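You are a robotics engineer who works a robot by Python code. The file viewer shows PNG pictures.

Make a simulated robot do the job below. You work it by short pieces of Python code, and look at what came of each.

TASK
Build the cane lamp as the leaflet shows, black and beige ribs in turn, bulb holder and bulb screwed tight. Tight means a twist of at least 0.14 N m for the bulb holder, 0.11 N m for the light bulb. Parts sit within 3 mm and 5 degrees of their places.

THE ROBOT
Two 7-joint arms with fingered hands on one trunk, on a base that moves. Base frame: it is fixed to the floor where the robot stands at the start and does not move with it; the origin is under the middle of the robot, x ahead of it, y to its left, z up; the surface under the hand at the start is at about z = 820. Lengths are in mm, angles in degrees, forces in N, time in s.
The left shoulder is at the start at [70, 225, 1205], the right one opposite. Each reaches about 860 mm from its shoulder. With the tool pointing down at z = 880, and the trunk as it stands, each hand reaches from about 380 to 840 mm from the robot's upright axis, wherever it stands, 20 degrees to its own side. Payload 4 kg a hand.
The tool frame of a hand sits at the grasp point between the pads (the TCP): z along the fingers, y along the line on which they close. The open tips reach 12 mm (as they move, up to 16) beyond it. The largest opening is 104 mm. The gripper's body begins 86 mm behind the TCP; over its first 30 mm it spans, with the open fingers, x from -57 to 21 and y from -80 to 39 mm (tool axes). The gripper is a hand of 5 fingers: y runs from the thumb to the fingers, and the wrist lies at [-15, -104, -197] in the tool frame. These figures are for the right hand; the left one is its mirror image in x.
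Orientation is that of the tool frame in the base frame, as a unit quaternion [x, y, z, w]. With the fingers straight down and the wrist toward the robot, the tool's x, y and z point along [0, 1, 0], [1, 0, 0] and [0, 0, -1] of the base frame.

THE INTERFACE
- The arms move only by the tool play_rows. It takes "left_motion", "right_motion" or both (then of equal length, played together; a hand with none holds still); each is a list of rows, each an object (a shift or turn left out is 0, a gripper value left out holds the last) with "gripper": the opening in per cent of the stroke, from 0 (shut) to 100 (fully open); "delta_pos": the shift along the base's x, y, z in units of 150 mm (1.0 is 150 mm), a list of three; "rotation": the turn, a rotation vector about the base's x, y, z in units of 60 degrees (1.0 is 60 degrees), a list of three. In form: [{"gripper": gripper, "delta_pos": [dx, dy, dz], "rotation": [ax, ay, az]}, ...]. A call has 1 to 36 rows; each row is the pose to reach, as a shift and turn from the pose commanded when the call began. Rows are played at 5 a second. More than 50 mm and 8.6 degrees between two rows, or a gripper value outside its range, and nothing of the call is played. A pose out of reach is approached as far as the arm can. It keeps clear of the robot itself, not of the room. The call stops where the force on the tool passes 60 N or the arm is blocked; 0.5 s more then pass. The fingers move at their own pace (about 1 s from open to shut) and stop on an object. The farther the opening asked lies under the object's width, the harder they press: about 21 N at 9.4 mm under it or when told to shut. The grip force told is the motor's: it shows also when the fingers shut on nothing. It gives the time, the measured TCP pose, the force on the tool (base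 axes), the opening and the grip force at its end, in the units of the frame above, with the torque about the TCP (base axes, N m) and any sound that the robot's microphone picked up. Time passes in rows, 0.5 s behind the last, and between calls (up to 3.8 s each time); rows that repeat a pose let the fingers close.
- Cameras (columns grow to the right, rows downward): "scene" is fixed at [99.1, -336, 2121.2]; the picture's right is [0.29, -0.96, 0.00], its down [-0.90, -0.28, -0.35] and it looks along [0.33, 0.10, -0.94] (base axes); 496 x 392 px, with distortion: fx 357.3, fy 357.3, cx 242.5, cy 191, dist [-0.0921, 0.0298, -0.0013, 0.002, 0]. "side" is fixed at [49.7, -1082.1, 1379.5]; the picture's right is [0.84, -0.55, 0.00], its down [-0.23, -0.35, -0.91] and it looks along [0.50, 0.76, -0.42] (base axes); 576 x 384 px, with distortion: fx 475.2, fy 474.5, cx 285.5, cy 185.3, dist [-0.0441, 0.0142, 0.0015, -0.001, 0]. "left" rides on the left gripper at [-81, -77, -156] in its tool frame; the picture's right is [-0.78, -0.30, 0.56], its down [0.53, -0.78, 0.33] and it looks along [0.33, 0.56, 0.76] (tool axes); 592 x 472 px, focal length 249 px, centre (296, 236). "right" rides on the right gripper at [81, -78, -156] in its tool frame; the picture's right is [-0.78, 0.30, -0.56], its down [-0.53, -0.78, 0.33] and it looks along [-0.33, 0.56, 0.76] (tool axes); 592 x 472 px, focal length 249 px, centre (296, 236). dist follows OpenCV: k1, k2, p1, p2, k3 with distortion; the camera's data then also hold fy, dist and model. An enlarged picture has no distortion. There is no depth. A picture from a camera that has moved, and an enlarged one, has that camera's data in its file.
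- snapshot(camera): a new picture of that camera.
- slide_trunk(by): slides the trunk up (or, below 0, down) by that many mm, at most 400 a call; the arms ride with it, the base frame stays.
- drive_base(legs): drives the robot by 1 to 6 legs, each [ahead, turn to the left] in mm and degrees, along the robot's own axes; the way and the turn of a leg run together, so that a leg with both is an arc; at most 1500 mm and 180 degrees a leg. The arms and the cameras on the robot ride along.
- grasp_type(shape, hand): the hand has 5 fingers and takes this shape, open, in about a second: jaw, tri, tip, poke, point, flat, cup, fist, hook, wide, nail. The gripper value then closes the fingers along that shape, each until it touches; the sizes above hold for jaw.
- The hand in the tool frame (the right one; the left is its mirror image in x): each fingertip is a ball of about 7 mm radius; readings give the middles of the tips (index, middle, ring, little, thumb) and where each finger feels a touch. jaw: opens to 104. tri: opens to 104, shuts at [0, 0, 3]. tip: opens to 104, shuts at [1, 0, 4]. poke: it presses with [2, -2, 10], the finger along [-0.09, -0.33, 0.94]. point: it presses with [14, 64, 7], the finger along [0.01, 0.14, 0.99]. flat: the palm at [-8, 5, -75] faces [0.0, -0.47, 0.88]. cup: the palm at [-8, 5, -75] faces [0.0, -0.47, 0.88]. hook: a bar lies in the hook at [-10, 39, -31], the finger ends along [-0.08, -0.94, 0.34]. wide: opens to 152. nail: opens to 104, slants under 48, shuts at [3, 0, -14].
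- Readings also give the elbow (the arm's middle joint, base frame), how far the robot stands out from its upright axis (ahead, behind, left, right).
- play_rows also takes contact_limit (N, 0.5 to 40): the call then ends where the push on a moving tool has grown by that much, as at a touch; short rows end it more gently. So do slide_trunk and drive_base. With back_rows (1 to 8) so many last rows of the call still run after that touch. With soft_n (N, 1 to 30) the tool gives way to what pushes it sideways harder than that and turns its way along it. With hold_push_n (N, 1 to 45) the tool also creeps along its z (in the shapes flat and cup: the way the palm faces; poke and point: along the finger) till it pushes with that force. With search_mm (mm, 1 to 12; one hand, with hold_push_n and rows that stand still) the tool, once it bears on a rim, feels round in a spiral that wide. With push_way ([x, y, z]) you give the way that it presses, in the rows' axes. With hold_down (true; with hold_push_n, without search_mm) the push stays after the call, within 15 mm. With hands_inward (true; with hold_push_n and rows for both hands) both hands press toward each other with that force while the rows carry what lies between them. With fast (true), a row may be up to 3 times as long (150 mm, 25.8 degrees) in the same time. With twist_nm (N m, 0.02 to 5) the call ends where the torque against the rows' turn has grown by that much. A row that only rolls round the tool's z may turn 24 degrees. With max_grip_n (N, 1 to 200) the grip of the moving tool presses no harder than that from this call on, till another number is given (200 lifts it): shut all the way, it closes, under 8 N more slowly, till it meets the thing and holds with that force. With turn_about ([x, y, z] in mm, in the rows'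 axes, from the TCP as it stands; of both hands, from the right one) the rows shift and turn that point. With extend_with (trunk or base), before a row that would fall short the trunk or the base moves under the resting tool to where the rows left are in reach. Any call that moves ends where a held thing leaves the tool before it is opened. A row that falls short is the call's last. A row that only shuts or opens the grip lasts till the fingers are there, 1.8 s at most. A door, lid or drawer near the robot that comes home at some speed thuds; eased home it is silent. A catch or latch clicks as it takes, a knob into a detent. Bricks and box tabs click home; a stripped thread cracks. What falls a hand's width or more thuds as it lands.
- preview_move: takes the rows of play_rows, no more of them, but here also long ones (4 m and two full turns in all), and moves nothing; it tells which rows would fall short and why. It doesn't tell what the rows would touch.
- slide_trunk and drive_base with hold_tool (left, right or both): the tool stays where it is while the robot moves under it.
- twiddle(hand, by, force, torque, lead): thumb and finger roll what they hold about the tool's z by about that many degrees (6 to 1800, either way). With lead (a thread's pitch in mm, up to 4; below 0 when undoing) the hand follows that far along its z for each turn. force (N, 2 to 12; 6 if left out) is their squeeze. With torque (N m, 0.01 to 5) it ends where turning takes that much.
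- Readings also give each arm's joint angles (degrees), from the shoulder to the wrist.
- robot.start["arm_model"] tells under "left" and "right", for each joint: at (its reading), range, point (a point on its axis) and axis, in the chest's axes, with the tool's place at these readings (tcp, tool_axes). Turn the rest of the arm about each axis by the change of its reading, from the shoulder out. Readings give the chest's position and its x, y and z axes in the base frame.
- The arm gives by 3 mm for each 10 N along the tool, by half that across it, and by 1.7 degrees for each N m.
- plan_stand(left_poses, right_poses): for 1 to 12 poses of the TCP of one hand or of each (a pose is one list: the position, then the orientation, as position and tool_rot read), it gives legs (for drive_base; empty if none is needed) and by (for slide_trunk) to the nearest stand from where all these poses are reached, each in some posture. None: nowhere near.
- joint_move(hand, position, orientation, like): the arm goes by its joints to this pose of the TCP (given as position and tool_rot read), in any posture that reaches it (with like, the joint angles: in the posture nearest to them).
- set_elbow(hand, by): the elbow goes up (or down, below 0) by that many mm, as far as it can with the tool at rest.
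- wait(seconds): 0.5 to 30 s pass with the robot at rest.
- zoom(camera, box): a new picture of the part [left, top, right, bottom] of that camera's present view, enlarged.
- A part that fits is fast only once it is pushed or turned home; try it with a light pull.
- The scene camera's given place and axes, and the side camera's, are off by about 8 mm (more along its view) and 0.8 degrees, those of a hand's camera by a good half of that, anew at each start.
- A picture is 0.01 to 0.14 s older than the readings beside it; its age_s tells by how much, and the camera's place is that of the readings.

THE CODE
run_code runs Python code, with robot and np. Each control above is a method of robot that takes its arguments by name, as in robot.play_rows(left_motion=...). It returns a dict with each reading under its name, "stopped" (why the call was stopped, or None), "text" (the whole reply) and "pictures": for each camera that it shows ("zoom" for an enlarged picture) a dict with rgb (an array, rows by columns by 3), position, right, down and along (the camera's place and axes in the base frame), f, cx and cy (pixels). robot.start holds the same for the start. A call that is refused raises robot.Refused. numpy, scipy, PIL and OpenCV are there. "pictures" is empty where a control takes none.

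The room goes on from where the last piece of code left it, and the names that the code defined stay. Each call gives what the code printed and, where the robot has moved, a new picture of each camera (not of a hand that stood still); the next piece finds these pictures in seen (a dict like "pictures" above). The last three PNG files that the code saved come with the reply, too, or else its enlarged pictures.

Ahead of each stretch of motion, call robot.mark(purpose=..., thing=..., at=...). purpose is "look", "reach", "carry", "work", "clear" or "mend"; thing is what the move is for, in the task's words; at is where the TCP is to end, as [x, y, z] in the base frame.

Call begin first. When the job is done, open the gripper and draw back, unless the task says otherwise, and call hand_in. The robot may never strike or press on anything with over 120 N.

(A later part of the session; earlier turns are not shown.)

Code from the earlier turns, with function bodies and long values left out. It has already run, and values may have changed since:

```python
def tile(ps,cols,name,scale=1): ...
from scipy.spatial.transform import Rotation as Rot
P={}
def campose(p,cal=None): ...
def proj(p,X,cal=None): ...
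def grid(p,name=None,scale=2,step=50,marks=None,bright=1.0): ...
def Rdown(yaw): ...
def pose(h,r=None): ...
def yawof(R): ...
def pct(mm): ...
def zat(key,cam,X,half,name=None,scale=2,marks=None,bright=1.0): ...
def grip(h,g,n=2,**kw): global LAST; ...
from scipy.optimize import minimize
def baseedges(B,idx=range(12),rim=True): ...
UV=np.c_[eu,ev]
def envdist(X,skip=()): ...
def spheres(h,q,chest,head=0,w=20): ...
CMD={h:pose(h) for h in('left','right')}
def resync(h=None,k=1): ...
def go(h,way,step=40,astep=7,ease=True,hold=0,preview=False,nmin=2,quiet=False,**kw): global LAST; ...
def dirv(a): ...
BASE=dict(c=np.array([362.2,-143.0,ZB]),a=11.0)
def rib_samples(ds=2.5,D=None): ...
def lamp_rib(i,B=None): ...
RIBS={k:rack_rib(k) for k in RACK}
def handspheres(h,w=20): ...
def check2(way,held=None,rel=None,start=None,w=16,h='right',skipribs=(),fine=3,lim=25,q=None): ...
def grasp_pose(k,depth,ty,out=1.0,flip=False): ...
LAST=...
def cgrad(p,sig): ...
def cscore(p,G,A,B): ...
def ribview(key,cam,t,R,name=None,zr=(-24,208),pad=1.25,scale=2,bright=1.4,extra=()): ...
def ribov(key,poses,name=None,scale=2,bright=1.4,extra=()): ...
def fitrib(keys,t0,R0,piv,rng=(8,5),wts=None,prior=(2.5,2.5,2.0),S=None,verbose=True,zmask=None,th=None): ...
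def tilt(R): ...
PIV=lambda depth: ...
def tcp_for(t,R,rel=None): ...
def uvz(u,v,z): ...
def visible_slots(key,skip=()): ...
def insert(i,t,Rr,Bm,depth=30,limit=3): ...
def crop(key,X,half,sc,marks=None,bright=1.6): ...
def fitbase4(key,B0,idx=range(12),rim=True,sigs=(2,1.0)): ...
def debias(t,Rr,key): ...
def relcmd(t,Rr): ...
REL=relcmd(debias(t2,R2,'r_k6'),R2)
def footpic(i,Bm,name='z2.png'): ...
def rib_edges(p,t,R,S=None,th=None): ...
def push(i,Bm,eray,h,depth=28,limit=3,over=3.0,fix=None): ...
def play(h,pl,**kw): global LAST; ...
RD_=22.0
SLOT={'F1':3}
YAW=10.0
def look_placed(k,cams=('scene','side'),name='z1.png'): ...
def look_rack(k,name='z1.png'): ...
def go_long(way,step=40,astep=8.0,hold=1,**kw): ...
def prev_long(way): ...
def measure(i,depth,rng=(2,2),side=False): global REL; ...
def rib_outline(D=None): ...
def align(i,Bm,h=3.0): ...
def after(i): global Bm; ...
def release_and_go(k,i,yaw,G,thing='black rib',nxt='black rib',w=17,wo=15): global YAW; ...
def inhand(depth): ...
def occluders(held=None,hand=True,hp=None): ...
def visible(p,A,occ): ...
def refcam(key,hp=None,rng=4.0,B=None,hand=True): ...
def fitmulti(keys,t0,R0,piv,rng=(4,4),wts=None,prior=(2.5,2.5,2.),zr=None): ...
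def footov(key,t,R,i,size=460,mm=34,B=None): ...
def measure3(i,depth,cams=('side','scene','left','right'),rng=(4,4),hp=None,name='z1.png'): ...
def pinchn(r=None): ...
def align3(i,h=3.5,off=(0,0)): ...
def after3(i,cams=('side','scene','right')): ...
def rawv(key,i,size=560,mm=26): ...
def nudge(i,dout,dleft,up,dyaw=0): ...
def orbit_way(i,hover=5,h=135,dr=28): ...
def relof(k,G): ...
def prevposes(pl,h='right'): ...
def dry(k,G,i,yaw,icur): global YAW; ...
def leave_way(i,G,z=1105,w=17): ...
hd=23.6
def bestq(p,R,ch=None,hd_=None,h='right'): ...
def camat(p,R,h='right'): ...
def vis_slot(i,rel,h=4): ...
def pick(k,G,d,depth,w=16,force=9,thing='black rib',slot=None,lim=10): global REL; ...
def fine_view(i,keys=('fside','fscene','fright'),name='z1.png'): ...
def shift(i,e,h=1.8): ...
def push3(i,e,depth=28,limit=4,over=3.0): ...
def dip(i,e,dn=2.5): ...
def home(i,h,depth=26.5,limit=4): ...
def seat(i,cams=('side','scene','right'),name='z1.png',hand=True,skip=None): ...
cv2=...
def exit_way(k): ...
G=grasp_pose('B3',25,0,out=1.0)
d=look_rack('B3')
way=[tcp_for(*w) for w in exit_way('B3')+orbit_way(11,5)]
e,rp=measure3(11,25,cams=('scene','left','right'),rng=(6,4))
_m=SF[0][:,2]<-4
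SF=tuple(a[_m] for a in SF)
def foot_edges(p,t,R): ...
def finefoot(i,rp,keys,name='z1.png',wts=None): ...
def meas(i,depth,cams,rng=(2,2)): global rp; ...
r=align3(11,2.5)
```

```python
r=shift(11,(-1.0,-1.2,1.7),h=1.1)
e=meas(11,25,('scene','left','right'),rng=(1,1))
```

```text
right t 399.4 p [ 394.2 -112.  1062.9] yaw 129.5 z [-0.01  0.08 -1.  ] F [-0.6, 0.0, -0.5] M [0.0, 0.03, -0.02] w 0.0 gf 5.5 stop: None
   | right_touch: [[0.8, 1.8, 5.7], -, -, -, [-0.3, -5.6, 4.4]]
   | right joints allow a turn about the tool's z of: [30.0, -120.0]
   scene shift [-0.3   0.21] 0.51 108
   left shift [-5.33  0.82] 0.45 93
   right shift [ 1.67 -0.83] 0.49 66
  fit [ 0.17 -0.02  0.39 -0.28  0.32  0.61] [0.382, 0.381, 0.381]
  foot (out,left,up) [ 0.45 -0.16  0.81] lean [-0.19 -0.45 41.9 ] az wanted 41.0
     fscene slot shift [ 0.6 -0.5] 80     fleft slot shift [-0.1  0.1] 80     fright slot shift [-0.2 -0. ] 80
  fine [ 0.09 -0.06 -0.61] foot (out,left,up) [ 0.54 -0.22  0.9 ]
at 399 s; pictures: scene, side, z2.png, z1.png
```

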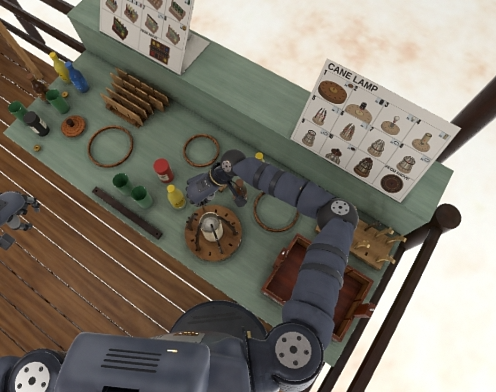

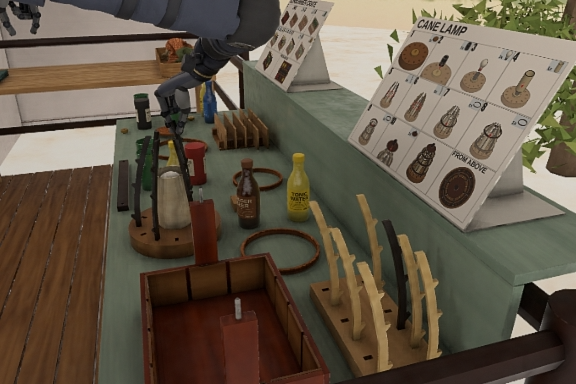

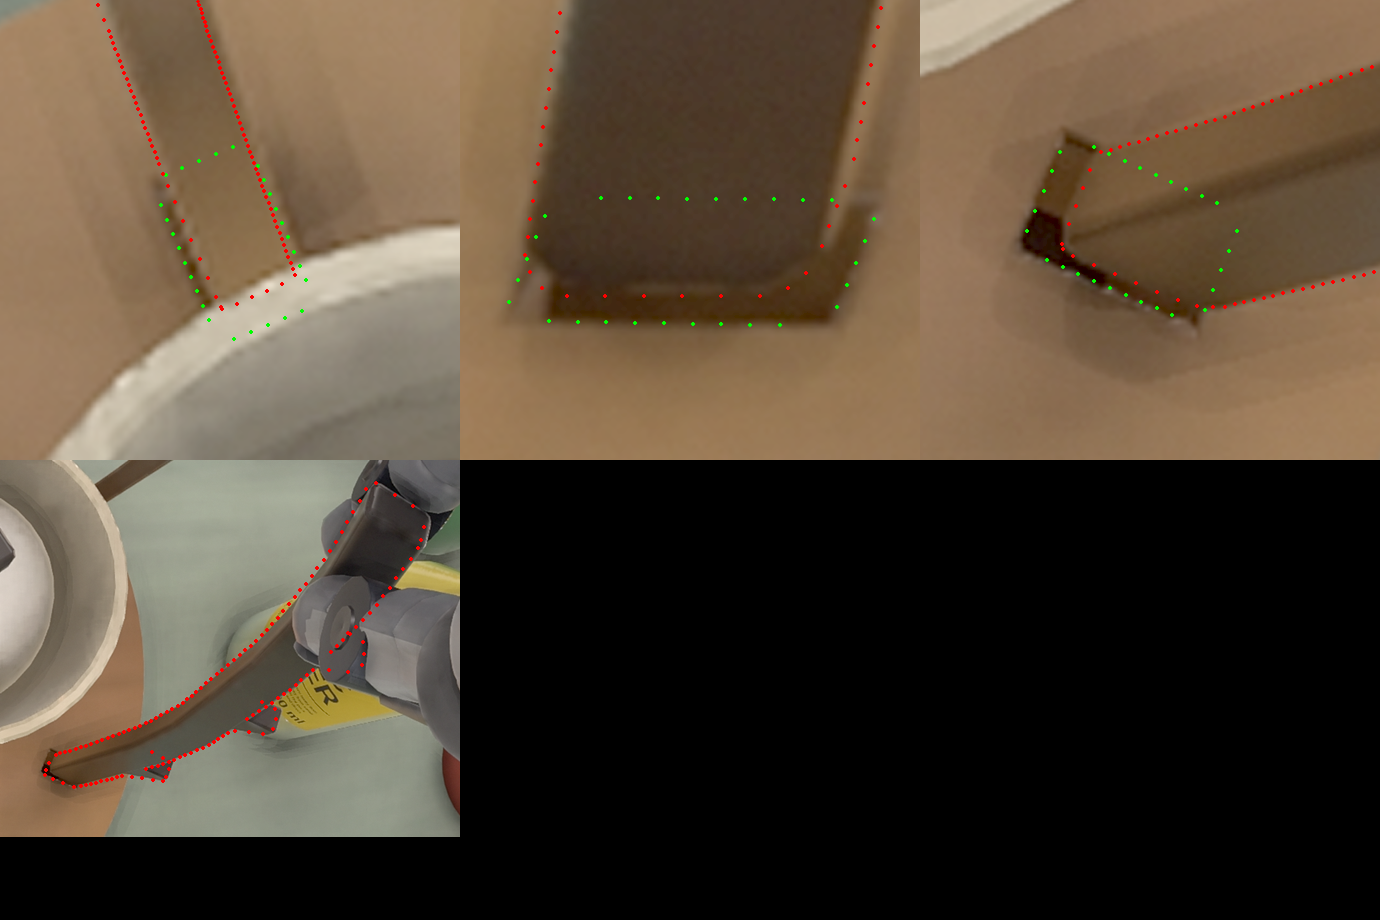

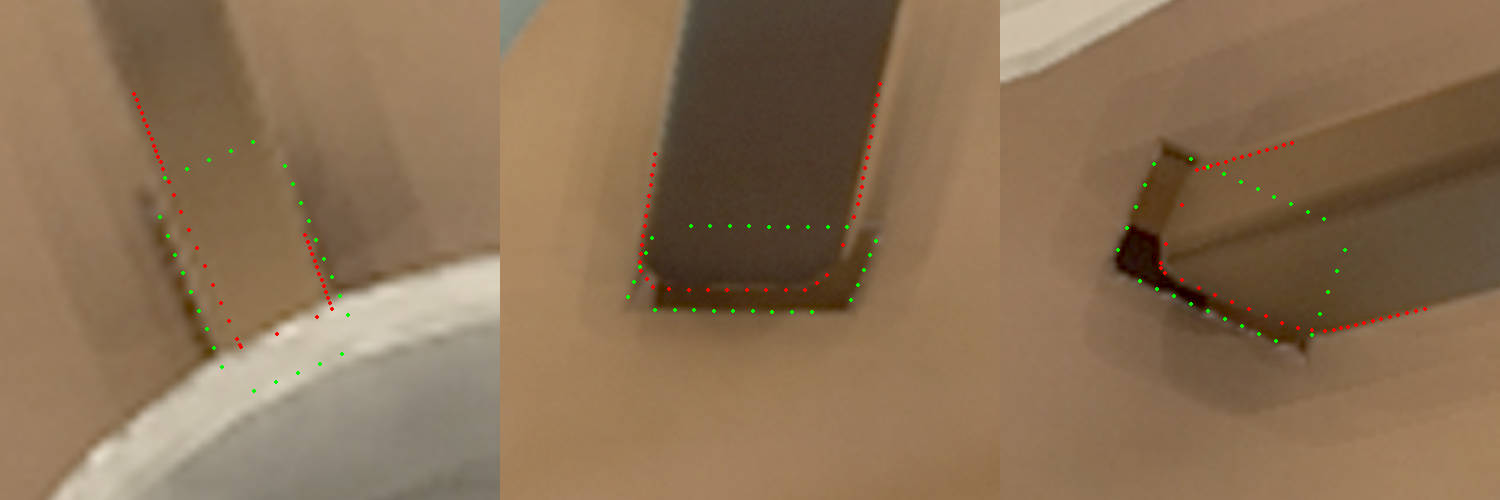

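```python
robot.mark(purpose='work',thing='black rib',at=tcp_for(*lamp_rib(11))[0].tolist())
r,dd=push3(11,(0.3,0,1.0),depth=25,limit=3.5); x=seat(11,cams=('scene','left','right'))
```

```text
right t 402.5 p [ 392.6 -112.5 1041.7] yaw 129.5 z [-0.01  0.08 -1.  ] F [-0.3, 0.0, -1.2] M [-0.02, 0.0, -0.01] w 0.0 gf 6.0 stop: stopped in row 12 (right hand): the force on the tool changed by as much as was asked; the commanded pose now lies on the row's line, as far along as the tool got
   | right_touch: [[1.2, 3.0, 4.0], -, -, -, [1.3, -3.8, 3.6]]
   | right joints allow a turn about the tool's z of: [30.0, -120.0]
   | stopped in row 12 (right hand): the force on the tool changed by as much as was asked; the commanded pose now lies on the row's line, as far along as the tool got
  foot is about 20.9 mm into the slot
  slot 11 off (out,left,up) [0.16 0.14 1.79] lean [-0.06 -0.4  41.  ]
at 402 s; pictures: scene, right, side, z1.png
```

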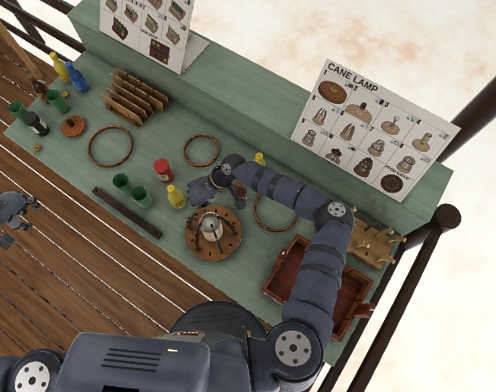

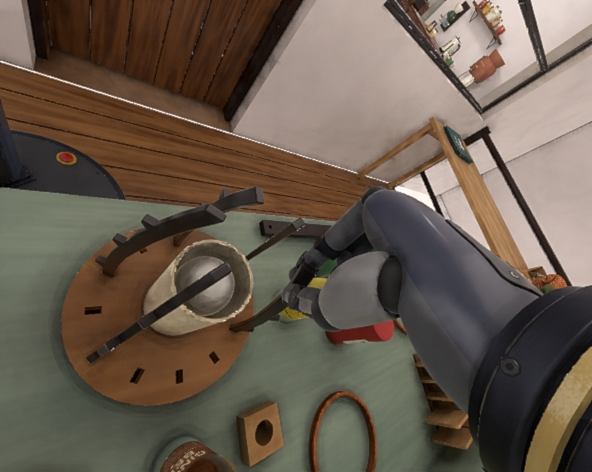

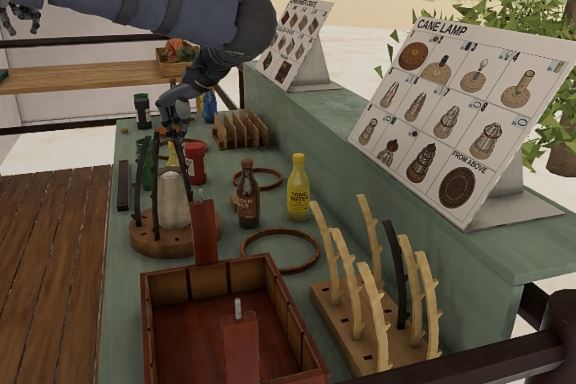

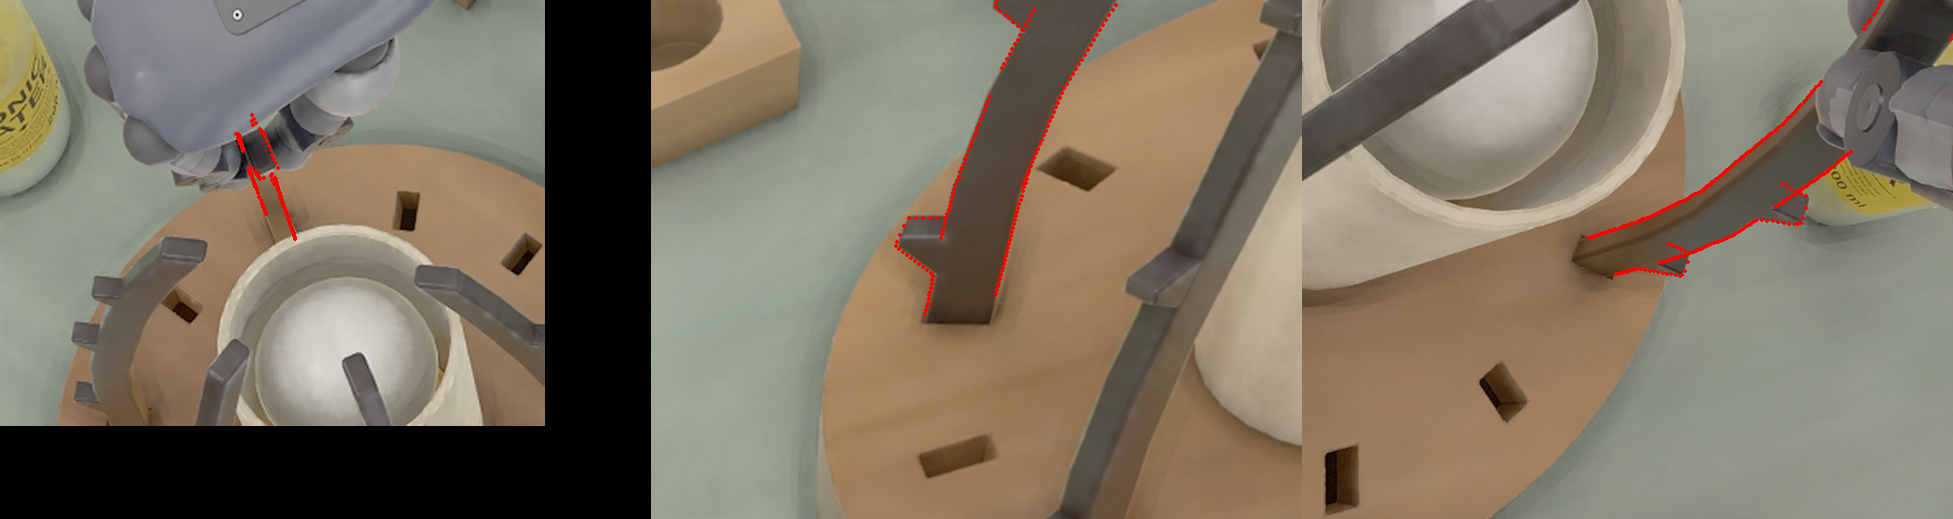

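```python
o=rib_outline(); from matplotlib.path import Path as MP
except_=None
```

```text
Traceback (most recent call last):
  File "code140", line 1, in <module>
    o=rib_outline(); from matplotlib.path import Path as MP
                     ^^^^^^^^^^^^^^^^^^^^^^^^^^^^^^^^^^^^^^
ModuleNotFoundError: No module named 'matplotlib'
at 402 s; pictures: none, as the robot has not moved
```

```python
OUT=rib_outline().astype(np.float32); print(OUT.round(1).tolist())
def ribdist(X,t,R):
    Y=(np.atleast_2d(X)-t)@R; d2=np.array([-cv2.pointPolygonTest(OUT,(float(a),float(b)),True) for a,b in Y[:,[0,2]]]); dy=np.abs(Y[:,1])-3
    return np.hypot(np.maximum(d2,0),np.maximum(dy,0))+np.minimum(np.maximum(d2,dy),0)
def clear_lamp(rel,w,i=0,dz=0,dr=0,nb=(1,-1,2,-2),own=False):
    ts,Rs=lamp_rib(i); p,R=tcp_for(ts+Rs@[dr,0,dz],Rs,rel=rel); X,r,n=handspheres('right',w); X=X@R.T+p; best=(1e9,'',0)
    for j in nb:
        dd=ribdist(X,*lamp_rib(i+j))-r
        if j==0: dd[:2]=99
        a=np.argmin(dd); best=min(best,(round(float(dd[a]),1),n[a],j))
    return best
def vis2(rel,nb,i=0,h=2):
    ts,Rs=lamp_rib(i); p,R=tcp_for(ts+[0,0,RD_+h],Rs,rel=rel); c=camat(p,R); A=np.array([ts+Rs@[a,b,0] for a in np.linspace(-7,7,8) for b in np.linspace(-4,4,3)]); cc=campose(c)[1]; ok=np.ones(len(A),bool)
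    for a,x in enumerate(A):
        L=x+(cc-x)*np.linspace(.1,.75,70)[:,None]
        for j in nb:
            t,Rr=lamp_rib(i+j); Y=(L-t)@Rr; m=np.abs(Y[:,1])<3.6
            if m.any() and ribdist(L[m],t,Rr).min()<.5: ok[a]=False
        rr=np.linalg.norm(L[:,:2]-BASE['c'][:2],axis=1)
        if ((rr<37)&(L[:,2]<978)).any(): ok[a]=False
    return round(float(ok.mean()),2)
for depth,out in((25,1),(35,1),(45,1),(54,3.5),(60,1),(70,1)):
    for ty in(-10,0,5,10,15,20,25):
        rel=relof('B2',grasp_pose('B2',depth,ty,out=out))
        print(depth,ty,'held',clear_lamp(rel,3),'open',clear_lamp(rel,10),'own',clear_lamp(rel,3,nb=(0,))[:2],'vis',vis2(rel,(1,3)),vis2(rel,(1,2,3)))
```

```text
[[4.800000190734863, -22.0], [6.0, -19.399999618530273], [6.0, 0.0], [5.5, 15.5], [13.399999618530273, 26.0], [13.199999809265137, 28.700000762939453], [5.099999904632568, 28.700000762939453], [4.099999904632568, 46.0], [2.299999952316284, 60.0], [0.20000000298023224, 76.0], [-3.700000047683716, 93.0], [1.899999976158142, 100.9000015258789], [1.7000000476837158, 103.5999984741211], [-6.400000095367432, 103.5999984741211], [-8.800000190734863, 114.0], [-11.199999809265137, 124.0], [-14.0, 135.0], [-18.0, 148.0], [-13.100000381469727, 155.3000030517578], [-13.300000190734863, 158.0], [-21.399999618530273, 158.0], [-25.5, 170.39999389648438], [-31.100000381469727, 185.60000610351562], [-35.20000076293945, 195.0], [-41.0, 208.39999389648438], [-53.0, 208.39999389648438], [-47.20000076293945, 195.0], [-43.099998474121094, 185.60000610351562], [-37.5, 170.39999389648438], [-33.400001525878906, 158.0], [-30.0, 148.0], [-26.0, 135.0], [-23.200000762939453, 124.0], [-18.399999618530273, 103.5999984741211], [-15.699999809265137, 93.0], [-11.800000190734863, 76.0], [-7.900000095367432, 46.0], [-6.900000095367432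, 28.5], [-6.0, 0.0], [-6.0, -19.399999618530273], [-4.800000190734863, -22.0]]
25 -10 held (-6.4, 'tIP', 1) open (-6.8, 'tIP', 1) own (3.7, 'tIP') vis 0.08 0.08
25 0 held (-4.1, 'idip', -1) open (-4.1, 'idip', -1) own (3.9, 'tIP') vis 1.0 0.0
25 5 held (-3.1, 'idip', -1) open (-3.1, 'idip', -1) own (4.2, 'tIP') vis 0.75 0.42
25 10 held (-2.0, 'idip', -1) open (-2.1, 'idip', -1) own (4.6, 'tIP') vis 0.12 0.12
25 15 held (-1.0, 'idip', -1) open (-1.1, 'idip', -1) own (5.1, 'tIP') vis 0.0 0.0
25 20 held (-0.0, 'idip', -1) open (-0.2, 'idip', -1) own (5.5, 'tIP') vis 0.29 0.29
25 25 held (0.9, 'idip', -1) open (0.7, 'idip', -1) own (6.0, 'tIP') vis 0.92 0.92
35 -10 held (-5.0, 'tIP', 1) open (-6.7, 'tIP', 1) own (2.3, 'mdip') vis 0.17 0.17
35 0 held (-3.1, 'idip', -1) open (-4.3, 'idip', -1) own (3.8, 'tIP') vis 1.0 0.0
35 5 held (-2.2, 'idip', -1) open (-3.2, 'idip', -1) own (4.1, 'tIP') vis 0.71 0.46
35 10 held (-1.3, 'idip', -1) open (-2.2, 'idip', -1) own (4.4, 'tIP') vis 0.08 0.08
35 15 held (-0.3, 'idip', -1) open (-1.1, 'idip', -1) own (4.8, 'tIP') vis 0.0 0.0
35 20 held (0.6, 'idip', -1) open (-0.1, 'idip', -1) own (5.3, 'tIP') vis 0.38 0.38
35 25 held (1.5, 'idip', -1) open (0.8, 'idip', -1) own (5.7, 'tIP') vis 0.96 0.96
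45 -10 held (-4.9, 'imid', -1) open (-5.8, 'tIP', 1) own (1.5, 'mdip') vis 0.17 0.17
45 0 held (-1.7, 'idip', -1) open (-3.5, 'idip', -1) own (3.8, 'tIP') vis 1.0 0.0
45 5 held (-0.9, 'idip', -1) open (-2.5, 'idip', -1) own (4.0, 'tIP') vis 0.67 0.46
45 10 held (-0.1, 'idip', -1) open (-1.5, 'idip', -1) own (4.3, 'tIP') vis 0.08 0.08
45 15 held (0.8, 'idip', -1) open (-0.5, 'idip', -1) own (4.7, 'tIP') vis 0.04 0.04
45 20 held (1.7, 'idip', -1) open (0.5, 'idip', -1) own (5.1, 'tIP') vis 0.5 0.5
45 25 held (2.5, 'idip', -1) open (1.4, 'idip', -1) own (5.6, 'tIP') vis 1.0 1.0
54 -10 held (-2.8, 'imid', -1) open (-2.7, 'tIP', 1) own (3.1, 'mdip') vis 0.42 0.42
54 0 held (1.3, 'idip', -1) open (-0.4, 'idip', -1) own (4.1, 'tIP') vis 1.0 0.0
54 5 held (2.2, 'idip', -1) open (0.6, 'idip', -1) own (4.5, 'tIP') vis 0.5 0.5
54 10 held (3.1, 'idip', -1) open (1.6, 'idip', -1) own (5.0, 'tIP') vis 0.0 0.0
54 15 held (4.0, 'idip', -1) open (2.6, 'idip', -1) own (5.5, 'tIP') vis 0.08 0.08
54 20 held (4.9, 'idip', -1) open (3.6, 'idip', -1) own (6.1, 'tIP') vis 0.71 0.71
54 25 held (5.7, 'idip', -1) open (4.5, 'idip', -1) own (6.7, 'tIP') vis 1.0 1.0
60 -10 held (-4.9, 'imid', -1) open (-4.9, 'imid', -1) own (0.6, 'mdip') vis 0.29 0.29
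60 0 held (-0.6, 'imid', -1) open (-1.5, 'idip', -1) own (3.8, 'tIP') vis 1.0 0.0
60 5 held (1.4, 'idip', -1) open (-0.6, 'idip', -1) own (3.9, 'tIP') vis 0.58 0.58
60 10 held (2.1, 'idip', -1) open (0.2, 'idip', -1) own (4.2, 'tIP') vis 0.0 0.0
60 15 held (2.9, 'idip', -1) open (0.7, 'idip', -1) own (4.6, 'tIP') vis 0.04 0.04
60 20 held (3.4, 'idip', -1) open (1.1, 'idip', -1) own (5.1, 'tIP') vis 0.71 0.71
60 25 held (3.9, 'idip', -1) open (1.5, 'idip', -1) own (4.9, 'tIP') vis 1.0 1.0
70 -10 held (-4.3, 'ipip', -1) open (-4.9, 'imid', -1) own (0.1, 'mdip') vis 0.25 0.25
70 0 held (0.0, 'imid', -1) open (-0.9, 'imid', -1) own (3.7, 'tIP') vis 1.0 0.0
70 5 held (1.3, 'imid', -1) open (-0.2, 'imid', -1) own (3.7, 'tIP') vis 0.58 0.58
70 10 held (2.1, 'imid', -1) open (0.5, 'imid', -1) own (3.7, 'tIP') vis 0.0 0.0
70 15 held (2.9, 'imid', -1) open (1.4, 'imid', -1) own (3.7, 'tIP') vis 0.17 0.17
70 20 held (3.9, 'imid', -1) open (2.2, 'idip', -1) own (3.7, 'tIP') vis 0.79 0.79
70 25 held (5.2, 'idip', -1) open (3.0, 'idip', -1) own (3.8, 'tIP') vis 1.0 1.0
at 402 s; pictures: none, as the robot has not moved
```

```python
chs=np.array(LAST['chest position'])
def armclear(p,R,q,ch=None,hd_=None,w=16,h='right'):
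    X,r,n=spheres(h,q,chs if ch is None else ch,hd if hd_ is None else hd_,w); D=envdist(X,('table',)); return sorted((round(float((d-r).min())),o,n[np.argmin(d-r)]) for o,d in D.items())[:2]
for ty in(15,22):
    print('ty',ty)
    for k in('B4','B2','B5','B6','F2','F4','F6'):
        G_=grasp_pose(k,56,ty,out=3)
        for dz in(0,-70):
            b=bestq(*G_,ch=chs+[0,0,dz]); print('  ',k,dz,b,armclear(*G_,b[2],ch=chs+[0,0,dz]) if b else '')
    rel=relof('B2',grasp_pose('B2',56,ty,out=3))
    for i in(1,0,2,4,6,8,10):
        for dz in(0,-70): print('  slot',i,dz,[(bestq(*tcp_for(lamp_rib(i)[0]+[0,0,z],lamp_rib(i)[1],rel=rel),ch=chs+[0,0,dz]) or [None]*4)[a] for z,a in((0,0),(0,1),(0,2),(0,3),(130,0),(130,3))])
```

```text
ty 15
   B4 0 None 
   B4 -70 (27.4, 105, array([ 55.,  72., -75.,  36., 137., -87., -92.]), array([  5., 130.])) [(29, 'wall', 'lpip'), (30, 'leaflet', 'lmcp')]
   B2 0 (32.9, 85, array([ 42.,  59., -48.,  35., 118., -82., -86.]), array([-30., 130.])) [(30, 'wall', 'lpip'), (31, 'leaflet', 'lmcp')]
   B2 -70 (35.5, 95, array([ 51.,  70., -64.,  48., 128., -80., -79.]), array([  5., 130.])) [(29, 'leaflet', 'lmcp'), (29, 'wall', 'lpip')]
   B5 0 None 
   B5 -70 (19.8, 100, array([ 52.,  69., -67.,  22., 131., -95., -99.]), array([-30., 130.])) [(30, 'leaflet', 'lmcp'), (30, 'wall', 'lpip')]
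   B6 0 None 
   B6 -70 None 
   F2 0 (45.0, 90, array([  6.,  69., -21.,  69., 117., -70., -73.]), array([ 10., 130.])) [(98, 'wall', 'lmcp'), (107, 'crate', 'ttip')]
   F2 -70 (42.2, 90, array([ -2.,  76.,  -9.,  77., 119., -73., -67.]), array([ 25., 120.])) [(96, 'wall', 'lmcp'), (108, 'leaflet', 'lpip')]
   F4 0 (38.6, 95, array([ -6.,  72., -10.,  60., 122., -76., -85.]), array([ 20., 135.])) [(94, 'wall', 'lmcp'), (106, 'leaflet', 'lpip')]
   F4 -70 (36.2, 95, array([-25.,  77.,  12.,  70., 124., -79., -79.]), array([ 35., 115.])) [(99, 'wall', 'lmcp'), (110, 'crate', 'ttip')]
   F6 0 (31.4, 105, array([  -4.,   74.,  -18.,   44.,  131.,  -84., -100.]), array([ 20., 135.])) [(56, 'rail', 'tIP'), (98, 'wall', 'lmcp')]
   F6 -70 (29.4, 105, array([-37.,  80.,  17.,  56., 132., -85., -94.]), array([ 40., 120.])) [(54, 'rail', 'tIP'), (99, 'wall', 'lmcp')]
  slot 1 0 [52.5, 55, array([ 32.,  35., -45.,  91.,  68., -59., -11.]), array([-30., 130.]), 40.9, array([-15., 130.])]
  slot 1 -70 [45.1, 55, array([ 37.,  37., -43.,  99.,  70., -66.,  -4.]), array([-30., 130.]), 38.6, array([  5., 130.])]
  slot 0 0 [53.6, 80, array([ 60.,  31., -80.,  70., 106., -58., -48.]), array([-30., 125.]), 51.4, array([  5., 125.])]
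  slot 0 -70 [53.2, 85, array([ 70.,  35., -85.,  78., 111., -59., -41.]), array([-10., 125.]), 47.9, array([ 15., 125.])]
  slot 2 0 [34.8, 20, array([  6.,  16., -14., 109.,  29., -73.,   7.]), array([-25., 130.]), 22.6, array([-25., 130.])]
  slot 2 -70 [27.1, 15, array([ 11.,  12., -10., 117.,  29., -87.,   8.]), array([-25., 130.]), 20.0, array([  0., 125.])]
  slot 4 0 [23.6, 0, array([ -6.,   3., -30., 120., -31., -88.,  72.]), array([-30., 115.]), 10.2, array([-20., 130.])]
  slot 4 -70 [15.3, -10, array([ -5.,  -7., -25., 129., -36., -95.,  56.]), array([-25., 120.]), 7.3, array([-15., 150.])]
  slot 6 0 [18.9, 115, array([  85.,   -4., -127.,   93.,   85.,  -93., -152.]), array([ 85., 145.]), 18.0, array([100., 150.])]
  slot 6 -70 [19.7, 120, array([  97.,   -3., -125.,  100.,   94.,  -94., -152.]), array([ 95., 150.]), 15.1, array([110., 150.])]
  slot 8 0 [13.5, 105, array([  76.,   -9., -115.,   50.,  109., -100., -133.]), array([ 75., 140.]), 14.9, array([ 95., 150.])]
  slot 8 -70 [15.3, 115, array([  88.,   -8., -119.,   60.,  122.,  -99., -130.]), array([ 85., 145.]), 13.8, array([105., 150.])]
  slot 10 0 [20.9, 90, array([  70.,   -2.,  -96.,   30.,  117.,  -93., -103.]), array([-15., 135.]), 24.0, array([ 50., 135.])]
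  slot 10 -70 [25.7, 110, array([  83.,    3., -113.,   45.,  138.,  -88.,  -99.]), array([ 40., 135.]), 20.4, array([ 60., 130.])]
ty 22
   B4 0 None 
   B4 -70 None 
   B2 0 None 
   B2 -70 (26.8, 100, array([ 61.,  63., -78.,  34., 134., -88., -82.]), array([  0., 130.])) [(17, 'leaflet', 'flange'), (19, 'wall', 'lmcp')]
   B5 0 None 
   B5 -70 None 
   B6 0 None 
   B6 -70 None 
   F2 0 (39.4, 95, array([ 22.,  69., -40.,  60., 125., -75., -75.]), array([ 15., 130.])) [(87, 'wall', 'lmcp'), (97, 'leaflet', 'lmcp')]
   F2 -70 (37.4, 95, array([ 19.,  77., -34.,  69., 127., -77., -68.]), array([ 30., 125.])) [(85, 'wall', 'lmcp'), (95, 'leaflet', 'lmcp')]
   F4 0 (32.5, 100, array([ 14.,  72., -33.,  50., 128., -83., -86.]), array([ 25., 135.])) [(85, 'wall', 'lmcp'), (96, 'leaflet', 'lmcp')]
   F4 -70 (31.0, 100, array([  0.,  80., -18.,  61., 130., -84., -79.]), array([ 40., 125.])) [(87, 'wall', 'lmcp'), (97, 'leaflet', 'lmcp')]
   F6 0 (23.1, 115, array([  27.,   72.,  -57.,   29.,  140.,  -92., -103.]), array([ 15., 140.])) [(59, 'rail', 'tIP'), (86, 'wall', 'lmcp')]
   F6 -70 (23.0, 110, array([  6.,  82., -30.,  45., 137., -92., -94.]), array([ 50., 135.])) [(56, 'rail', 'tIP'), (86, 'wall', 'lmcp')]
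  slot 1 0 [57.9, 60, array([ 36.,  37., -50.,  86.,  80., -57., -14.]), array([-30., 125.]), 45.5, array([-10., 130.])]
  slot 1 -70 [50.0, 60, array([ 41.,  40., -48.,  94.,  81., -63.,  -6.]), array([-30., 125.]), 42.8, array([  5., 130.])]
  slot 0 0 [50.1, 80, array([ 61.,  27., -80.,  62., 113., -64., -51.]), array([-30., 125.]), 45.0, array([ 10., 125.])]
  slot 0 -70 [47.8, 80, array([ 66.,  31., -79.,  71., 113., -67., -43.]), array([ -5., 125.]), 41.9, array([ 15., 125.])]
  slot 2 0 [37.4, 20, array([  6.,  16., -10., 107.,  37., -71.,   5.]), array([-30., 130.]), 24.6, array([-25., 125.])]
  slot 2 -70 [29.4, 15, array([ 10.,  13.,  -6., 115.,  36., -85.,   8.]), array([-25., 130.]), 21.7, array([  0., 125.])]
  slot 4 0 [21.5, -5, array([-12.,   2., -25., 123., -30., -77.,  72.]), array([-30., 110.]), 6.9, array([-25., 145.])]
  slot 4 -70 [12.5, -15, array([-10.,  -9., -22., 131., -33., -86.,  56.]), array([-30., 135.]), 3.3, array([-15., 130.])]
  slot 6 0 [16.9, 115, array([  85.,   -6., -129.,   94.,   81.,  -95., -145.]), array([-20., 145.]), 18.2, array([105., 150.])]
  slot 6 -70 [17.6, 120, array([  96.,   -5., -126.,  102.,   90.,  -96., -144.]), array([100., 150.]), 18.6, array([110., 150.])]
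  slot 8 0 [9.2, 105, array([  74.,  -14., -116.,   45.,  106., -104., -130.]), array([ 80., 140.]), 11.3, array([100., 150.])]
  slot 8 -70 [11.5, 115, array([  86.,  -12., -120.,   56.,  119., -104., -126.]), array([ 90., 145.]), 10.5, array([110., 150.])]
  slot 10 0 [None, None, None, None, 16.4, array([ 60., 135.])]
  slot 10 -70 [17.1, 115, array([  81.,   -5., -119.,   30.,  142.,  -98., -100.]), array([ 45., 135.]), 13.1, array([ 75., 135.])]
at 402 s; pictures: none, as the robot has not moved
```

```python
def leave_way(i,G,z=1105,w=17,w0=None,out=6):
    p,R=CMD['right']; o=dirv(BASE['a']-30*i); top=np.r_[(p+out*o)[:2],1078]; zt=1076; pre=G[0]-G[1][:,2]*(zt-G[0][2])/abs(G[1][2,2]) if G[0][2]>1020 else np.r_[(G[0]+RIBS['F6' if 'F6' not in SLOT else 'B6'][1][:,0]*0+UV@[6,0,0])[:2],zt]
    y0=YAW; y1=(yawof(G[1])+60)%360-60; n=max(2,int(np.ceil(abs(y1-y0)/60))); way=[(top,R,pct(w0 or w))]
    if p[2]<1025: way=[(p+o*12+[0,0,14],R,pct(w0 or w)),(np.r_[(p+16*o)[:2],1078],R,pct(w0 or w))]; top=way[-1][0]
    D0=Rdown(y0).T@R; D1=Rdown(y1).T@G[1]
    for f in np.arange(1,n+1)/(n+1):
        D=D0@Rot.from_rotvec(f*Rot.from_matrix(D0.T@D1).as_rotvec()).as_matrix(); g=min(1,max(0,(f-.1)/.85))
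        way.append((np.r_[(top+g*(pre-top))[:2],z],Rdown(y0+f*(y1-y0))@D,pct(w)))
    return way+[(pre,G[1],pct(w))]
RIBS['B3']=lamp_rib(11); SLOT['B3']=11
for ty in(6,9,12):
    G=grasp_pose('B4',56,ty,out=3); print(ty,bestq(*G),vis2(relof('B4',G),(2,))); r=dry('B4',G,1,131,11)
```

```text
6 (38.8, 95, array([ 26.,  69., -40.,  41., 125., -76., -97.]), array([-30., 130.])) 1.0
Traceback (most recent call last):
  File "code143", line 12, in <module>
    G=grasp_pose('B4',56,ty,out=3); print(ty,bestq(*G),vis2(relof('B4',G),(2,))); r=dry('B4',G,1,131,11)
                                                                                    ~~~^^^^^^^^^^^^^^^^^
  File "code117", line 15, in dry
    YAW=yaw+((yawof(CMD['right'][1])-yaw+180)%360-180); w1=leave_way(icur,G); rel=relof(k,G)
                                                           ~~~~~~~~~^^^^^^^^
  File "code143", line 2, in leave_way
    p,R=CMD['right']; o=dirv(BASE['a']-30*i); top=np.r_[(p+out*o)[:2],1078]; zt=1076; pre=G[0]-G[1][:,2]*(zt-G[0][2])/abs(G[1][2,2]) if G[0][2]>1020 else np.r_[(G[0]+RIBS['F6' if 'F6' not in SLOT else 'B6'][1][:,0]*0+UV@[6,0,0])[:2],zt]
                                                                                                                                                                                                                         ~~^~~~~~~~
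ValueError: matmul: Input operand 1 has a mismatch in its core dimension 0, with gufunc signature (n?,k),(k,m?)->(n?,m?) (size 3 is different from 2)
at 402 s; pictures: none, as the robot has not moved
```

```python
def prepos(G,zt=1076):
    a=-G[1][:,2]; return G[0]+np.r_[a[:2]*.4/a[2],1]*(zt-G[0][2])
def leave_way(i,G,z=1105,w=17,w0=None,out=6):
    p,R=CMD['right']; o=dirv(BASE['a']-30*i); top=np.r_[(p+out*o)[:2],1078]; pre=prepos(G)
    y0=YAW; y1=(yawof(G[1])+60)%360-60; n=max(2,int(np.ceil(abs(y1-y0)/60))); way=[(top,R,pct(w0 or w))]
    if p[2]<1025: way=[(p+o*8+[0,0,12],R,pct(w0 or w)),(np.r_[(p+14*o)[:2],1078],R,pct(w0 or w))]; top=way[-1][0]
    D0=Rdown(y0).T@R; D1=Rdown(y1).T@G[1]
    for f in np.arange(1,n+1)/(n+1):
        D=D0@Rot.from_rotvec(f*Rot.from_matrix(D0.T@D1).as_rotvec()).as_matrix(); g=min(1,max(0,(f-.1)/.85))
        way.append((np.r_[(top+g*(pre-top))[:2],z],Rdown(y0+f*(y1-y0))@D,pct(w)))
    return way+[(pre,G[1],pct(w))]
def pick(k,G,d,depth,w=16,force=7,thing='black rib',slot=None,lim=10):
    global REL
    R_=RIBS[k][1]; off=R_@np.array([d[0],d[1],d[2]*.5])+(CMD['right'][0]-pose('right')[0])*[1,1,.5]; g=G[0]+off
    robot.mark(purpose='reach',thing=thing,at=g.tolist())
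    way=[(prepos((g,G[1]),min(1064,CMD['right'][0][2]-8)),G[1],pct(w)),(g,G[1],pct(w))]
    go('right',way,step=22,quiet=True); r=grip('right',0,2,max_grip_n=force); resync('right',.3); pinchn()
    p,R=CMD['right']; REL=((RIBS[k][0]+off-p)@R,R.T@R_)
    if slot is not None: robot.mark(purpose='carry',thing=thing,at=tcp_for(*lamp_rib(slot))[0].tolist())
    r=go('right',[(p+[0,0,32],R)],step=5,ease=False,contact_limit=lim); pinchn()
    if not r['stopped']: inhand(depth)
    return r
def look_rack(k,name='z1.png',depth=25):
    t_,R_=RIBS[k]; ribview('q1','right',t_,R_,pad=1.4); occ=occluders(); S=rib_samples(2.0); A=S[0]@R_.T+t_; m=visible(P['q1'],A,occ)&(S[0][:,2]>3)
    t,Rr,sc=fitrib(['q1'],t_,R_,[0,0,0],rng=(1,1),S=tuple(a[m] for a in S),prior=(1.5,1.5,.7),verbose=False)
    top=PIV(depth); d=((t+Rr@top)-(t_+R_@top))@R_; print(' ',k,'pinch place off (out,left,up)',d.round(1),round(sc,2))
    if name: ribov('q1',[(t,Rr)],name,1.3,1.5)
    return d
for ty in(6,9,12):
    G=grasp_pose('B4',56,ty,out=3); print(ty,bestq(*G),vis2(relof('B4',G),(2,))); r=dry('B4',G,1,131,11)
```

```text
6 (38.8, 95, array([ 26.,  69., -40.,  41., 125., -76., -97.]), array([-30., 130.])) 1.0
  ik 0 [ 21.  68. -25.  44. 116. -79. -93.] [((0.5, 'ttip', '1/52'), 'hand-ribs')]
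  ik 0 [ 35.  38. -53.  97.  58. -55.  -3.] [((16.1, '', '57/57'), 'rib-ltube'), ((17.9, '', '18/57'), 'rib-ribs'), ((18.2, 'tIP', '1/57'), 'hand-ribs')]
  preview: every row is in reach
9 (32.6, 90, array([ 31.,  66., -40.,  35., 121., -81., -97.]), array([-30., 130.])) 1.0
  ik 0 [ 27.  66. -28.  38. 113. -84. -93.] [((0.5, 'ttip', '1/52'), 'hand-ribs')]
  ik 0 [ 50.  44. -74.  96.  69. -43.   2.] [((16.1, '', '57/57'), 'rib-ltube'), ((17.9, '', '18/57'), 'rib-ribs'), ((18.7, 'tIP', '1/57'), 'hand-ribs')]
  preview: every row is in reach
12 (23.7, 65, array([ 33.,  58., -18.,  26.,  97., -91., -97.]), array([-30., 130.])) 1.0
  ik 0 [ 34.  65. -32.  33. 111. -89. -93.] [((0.5, 'ttip', '1/53'), 'hand-ribs')]
  ik 0 [ 36.  38. -52.  94.  66. -55.  -7.] [((16.1, '', '57/57'), 'rib-ltube'), ((17.9, '', '18/57'), 'rib-ribs'), ((19.2, 'tIP', '1/57'), 'hand-ribs')]
  preview: every row is in reach
at 402 s; pictures: scene, side
```

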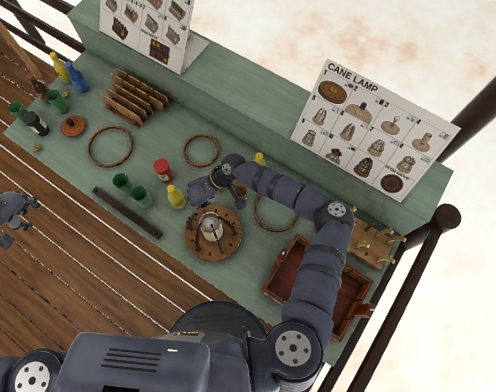

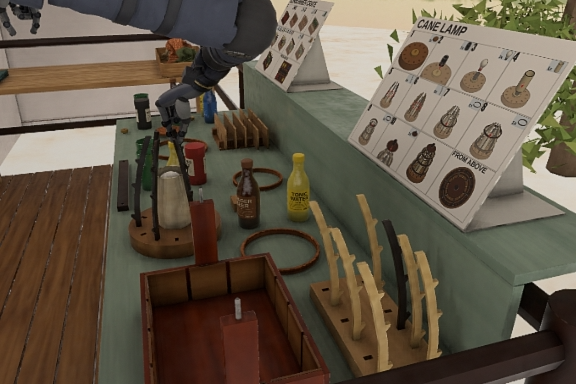

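```python
G=grasp_pose('B4',56,9,out=3)
r=release_and_go('B3',11,131,G,w=16,wo=16)
look_placed('B3',cams=('scene','left'),name='z2.png'); d=look_rack('B4',depth=56)
```

```text
ik 0 [ 26.  77. -34.  55. 123. -80. -86.] [((0.0, 'ttip', '1/47'), 'hand-ribs')]
  preview: every row is in reach
right t 404.0 p [ 392.7 -112.5 1041.8] yaw 129.5 z [-0.01  0.08 -1.  ] F [0.5, 0.1, 0.0] M [-0.02, 0.0, 0.03] w 15.4 gf 0.0 stop: None
   | right_mean force: [0.01, 0.21, -0.2]
   | right joints allow a turn about the tool's z of: [30.0, -120.0]
right t 408.0 p [ 521.4 -671.9 1075.1] yaw 73.6 z [-0.15  0.05 -0.99] F [-0.3, 0.9, 0.7] M [0.01, 0.01, -0.02] w 15.2 gf 0.0 stop: None
   | right joints allow a turn about the tool's z of: [60.0, -20.0]
[57.1, 78.5, -81.9, 46.4, 141.9, -77.1, -94.2]
B3 foot off [ 1.4  1.  -0.3] lean [-0.81 -0.2  38.94] 0.34
  B4 pinch place off (out,left,up) [-1.1 -0.7  0.2] 0.33
at 408 s; pictures: scene, right, side, z2.png, z1.png
```

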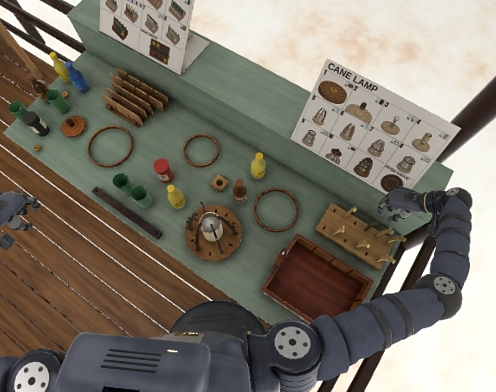

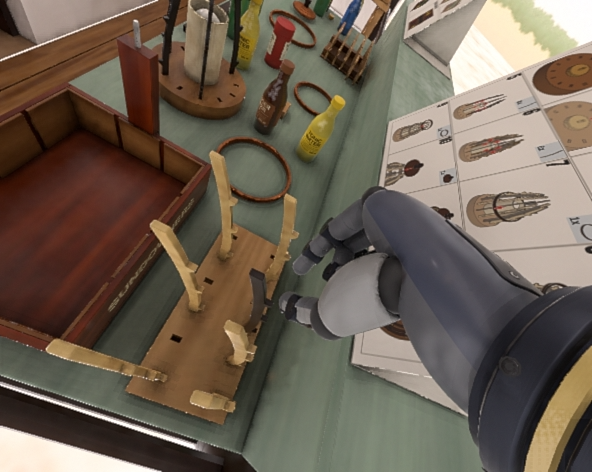

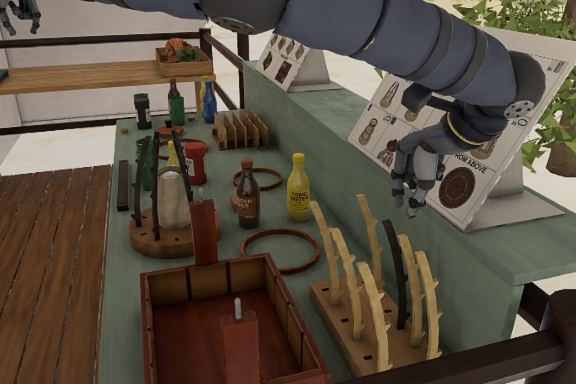

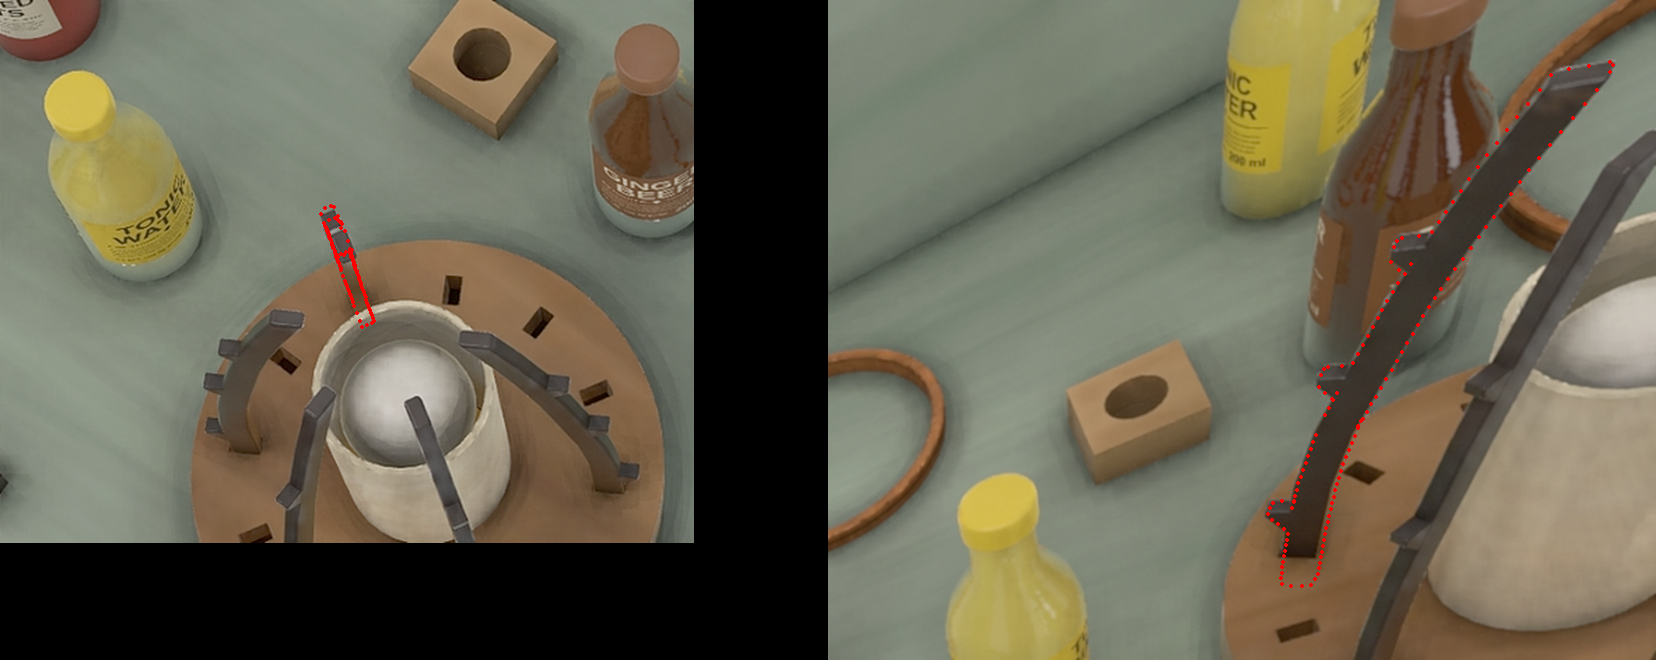

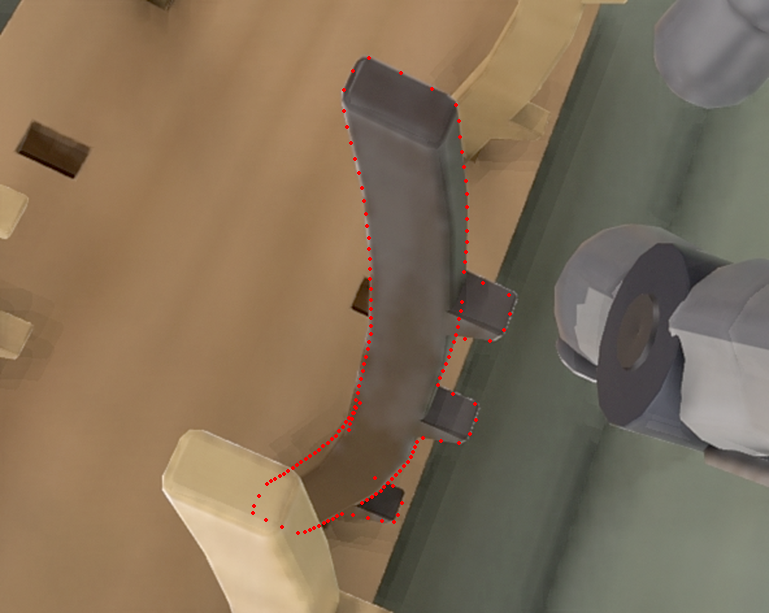

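```python
r=pick('B4',G,d,56,force=7,slot=1)
way=[tcp_for(*w) for w in exit_way('B4')+orbit_way(1,5)]
q=check2(way,'B4',REL); print(prev_long(way)); print('pinch on the rib',(np.array([.8,-.5,4])-REL[0])@REL[1])
tile([zat('a','right',pose('right')[0],45,bright=1.5,scale=1.2),zat('b','side',pose('right')[0]+[0,0,15],25,bright=1.8,scale=1.2)],2,'z2.png')
```

```text
right t 411.0 p [ 518.8 -671.7 1000.9] yaw 73.6 z [-0.15  0.04 -0.99] F [0.0, 0.7, 0.0] M [0.02, 0.01, 0.01] w 2.9 gf 7.1 stop: None
   | right_mean force: [-0.13, -0.16, 0.26]
   | right_touch: [[1.6, 3.0, 3.1], -, -, -, [-0.1, -3.2, 3.4]]
   | right joints allow a turn about the tool's z of: [50.0, -10.0]
  tips [2.1 8.3 4.7] [ 0.2 -7.9  3.2] normal [0.12 0.99 0.09]
right t 412.9 p [ 519.1 -671.8 1033.3] yaw 73.6 z [-0.15  0.04 -0.99] F [-0.1, -0.2, -0.6] M [-0.01, -0.03, 0.0] w 2.9 gf 6.7 stop: None
   | right_touch: [[0.3, 4.5, 3.5], -, -, -, [1.4, -3.2, 3.8]]
   | right joints allow a turn about the tool's z of: [50.0, -10.0]
  tips [2.1 8.3 4.7] [ 0.2 -7.9  3.2] normal [0.12 0.99 0.09]
  fit [-0.22  0.77  0.07 -1.23 -0.17  0.3 ] [np.float64(0.299), np.float64(0.299), np.float64(0.298)]
  in hand: lean [ -0.66  -0.3  -16.31] 0.3
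  foot in the tool frame [-42.18  -0.42 150.38]
  ik 0 [ 52.  45. -71. 100.  68. -48.   5.] [((17.9, '', '18/55'), 'rib-ribs'), ((19.0, 'tIP', '1/55'), 'hand-ribs'), ((22.4, '', '55/55'), 'rib-ltube')]
  preview: every row is in reach
True
pinch on the rib [-21.85  -0.57 150.98]
at 413 s; pictures: scene, right, side, z1.png, z2.png
```

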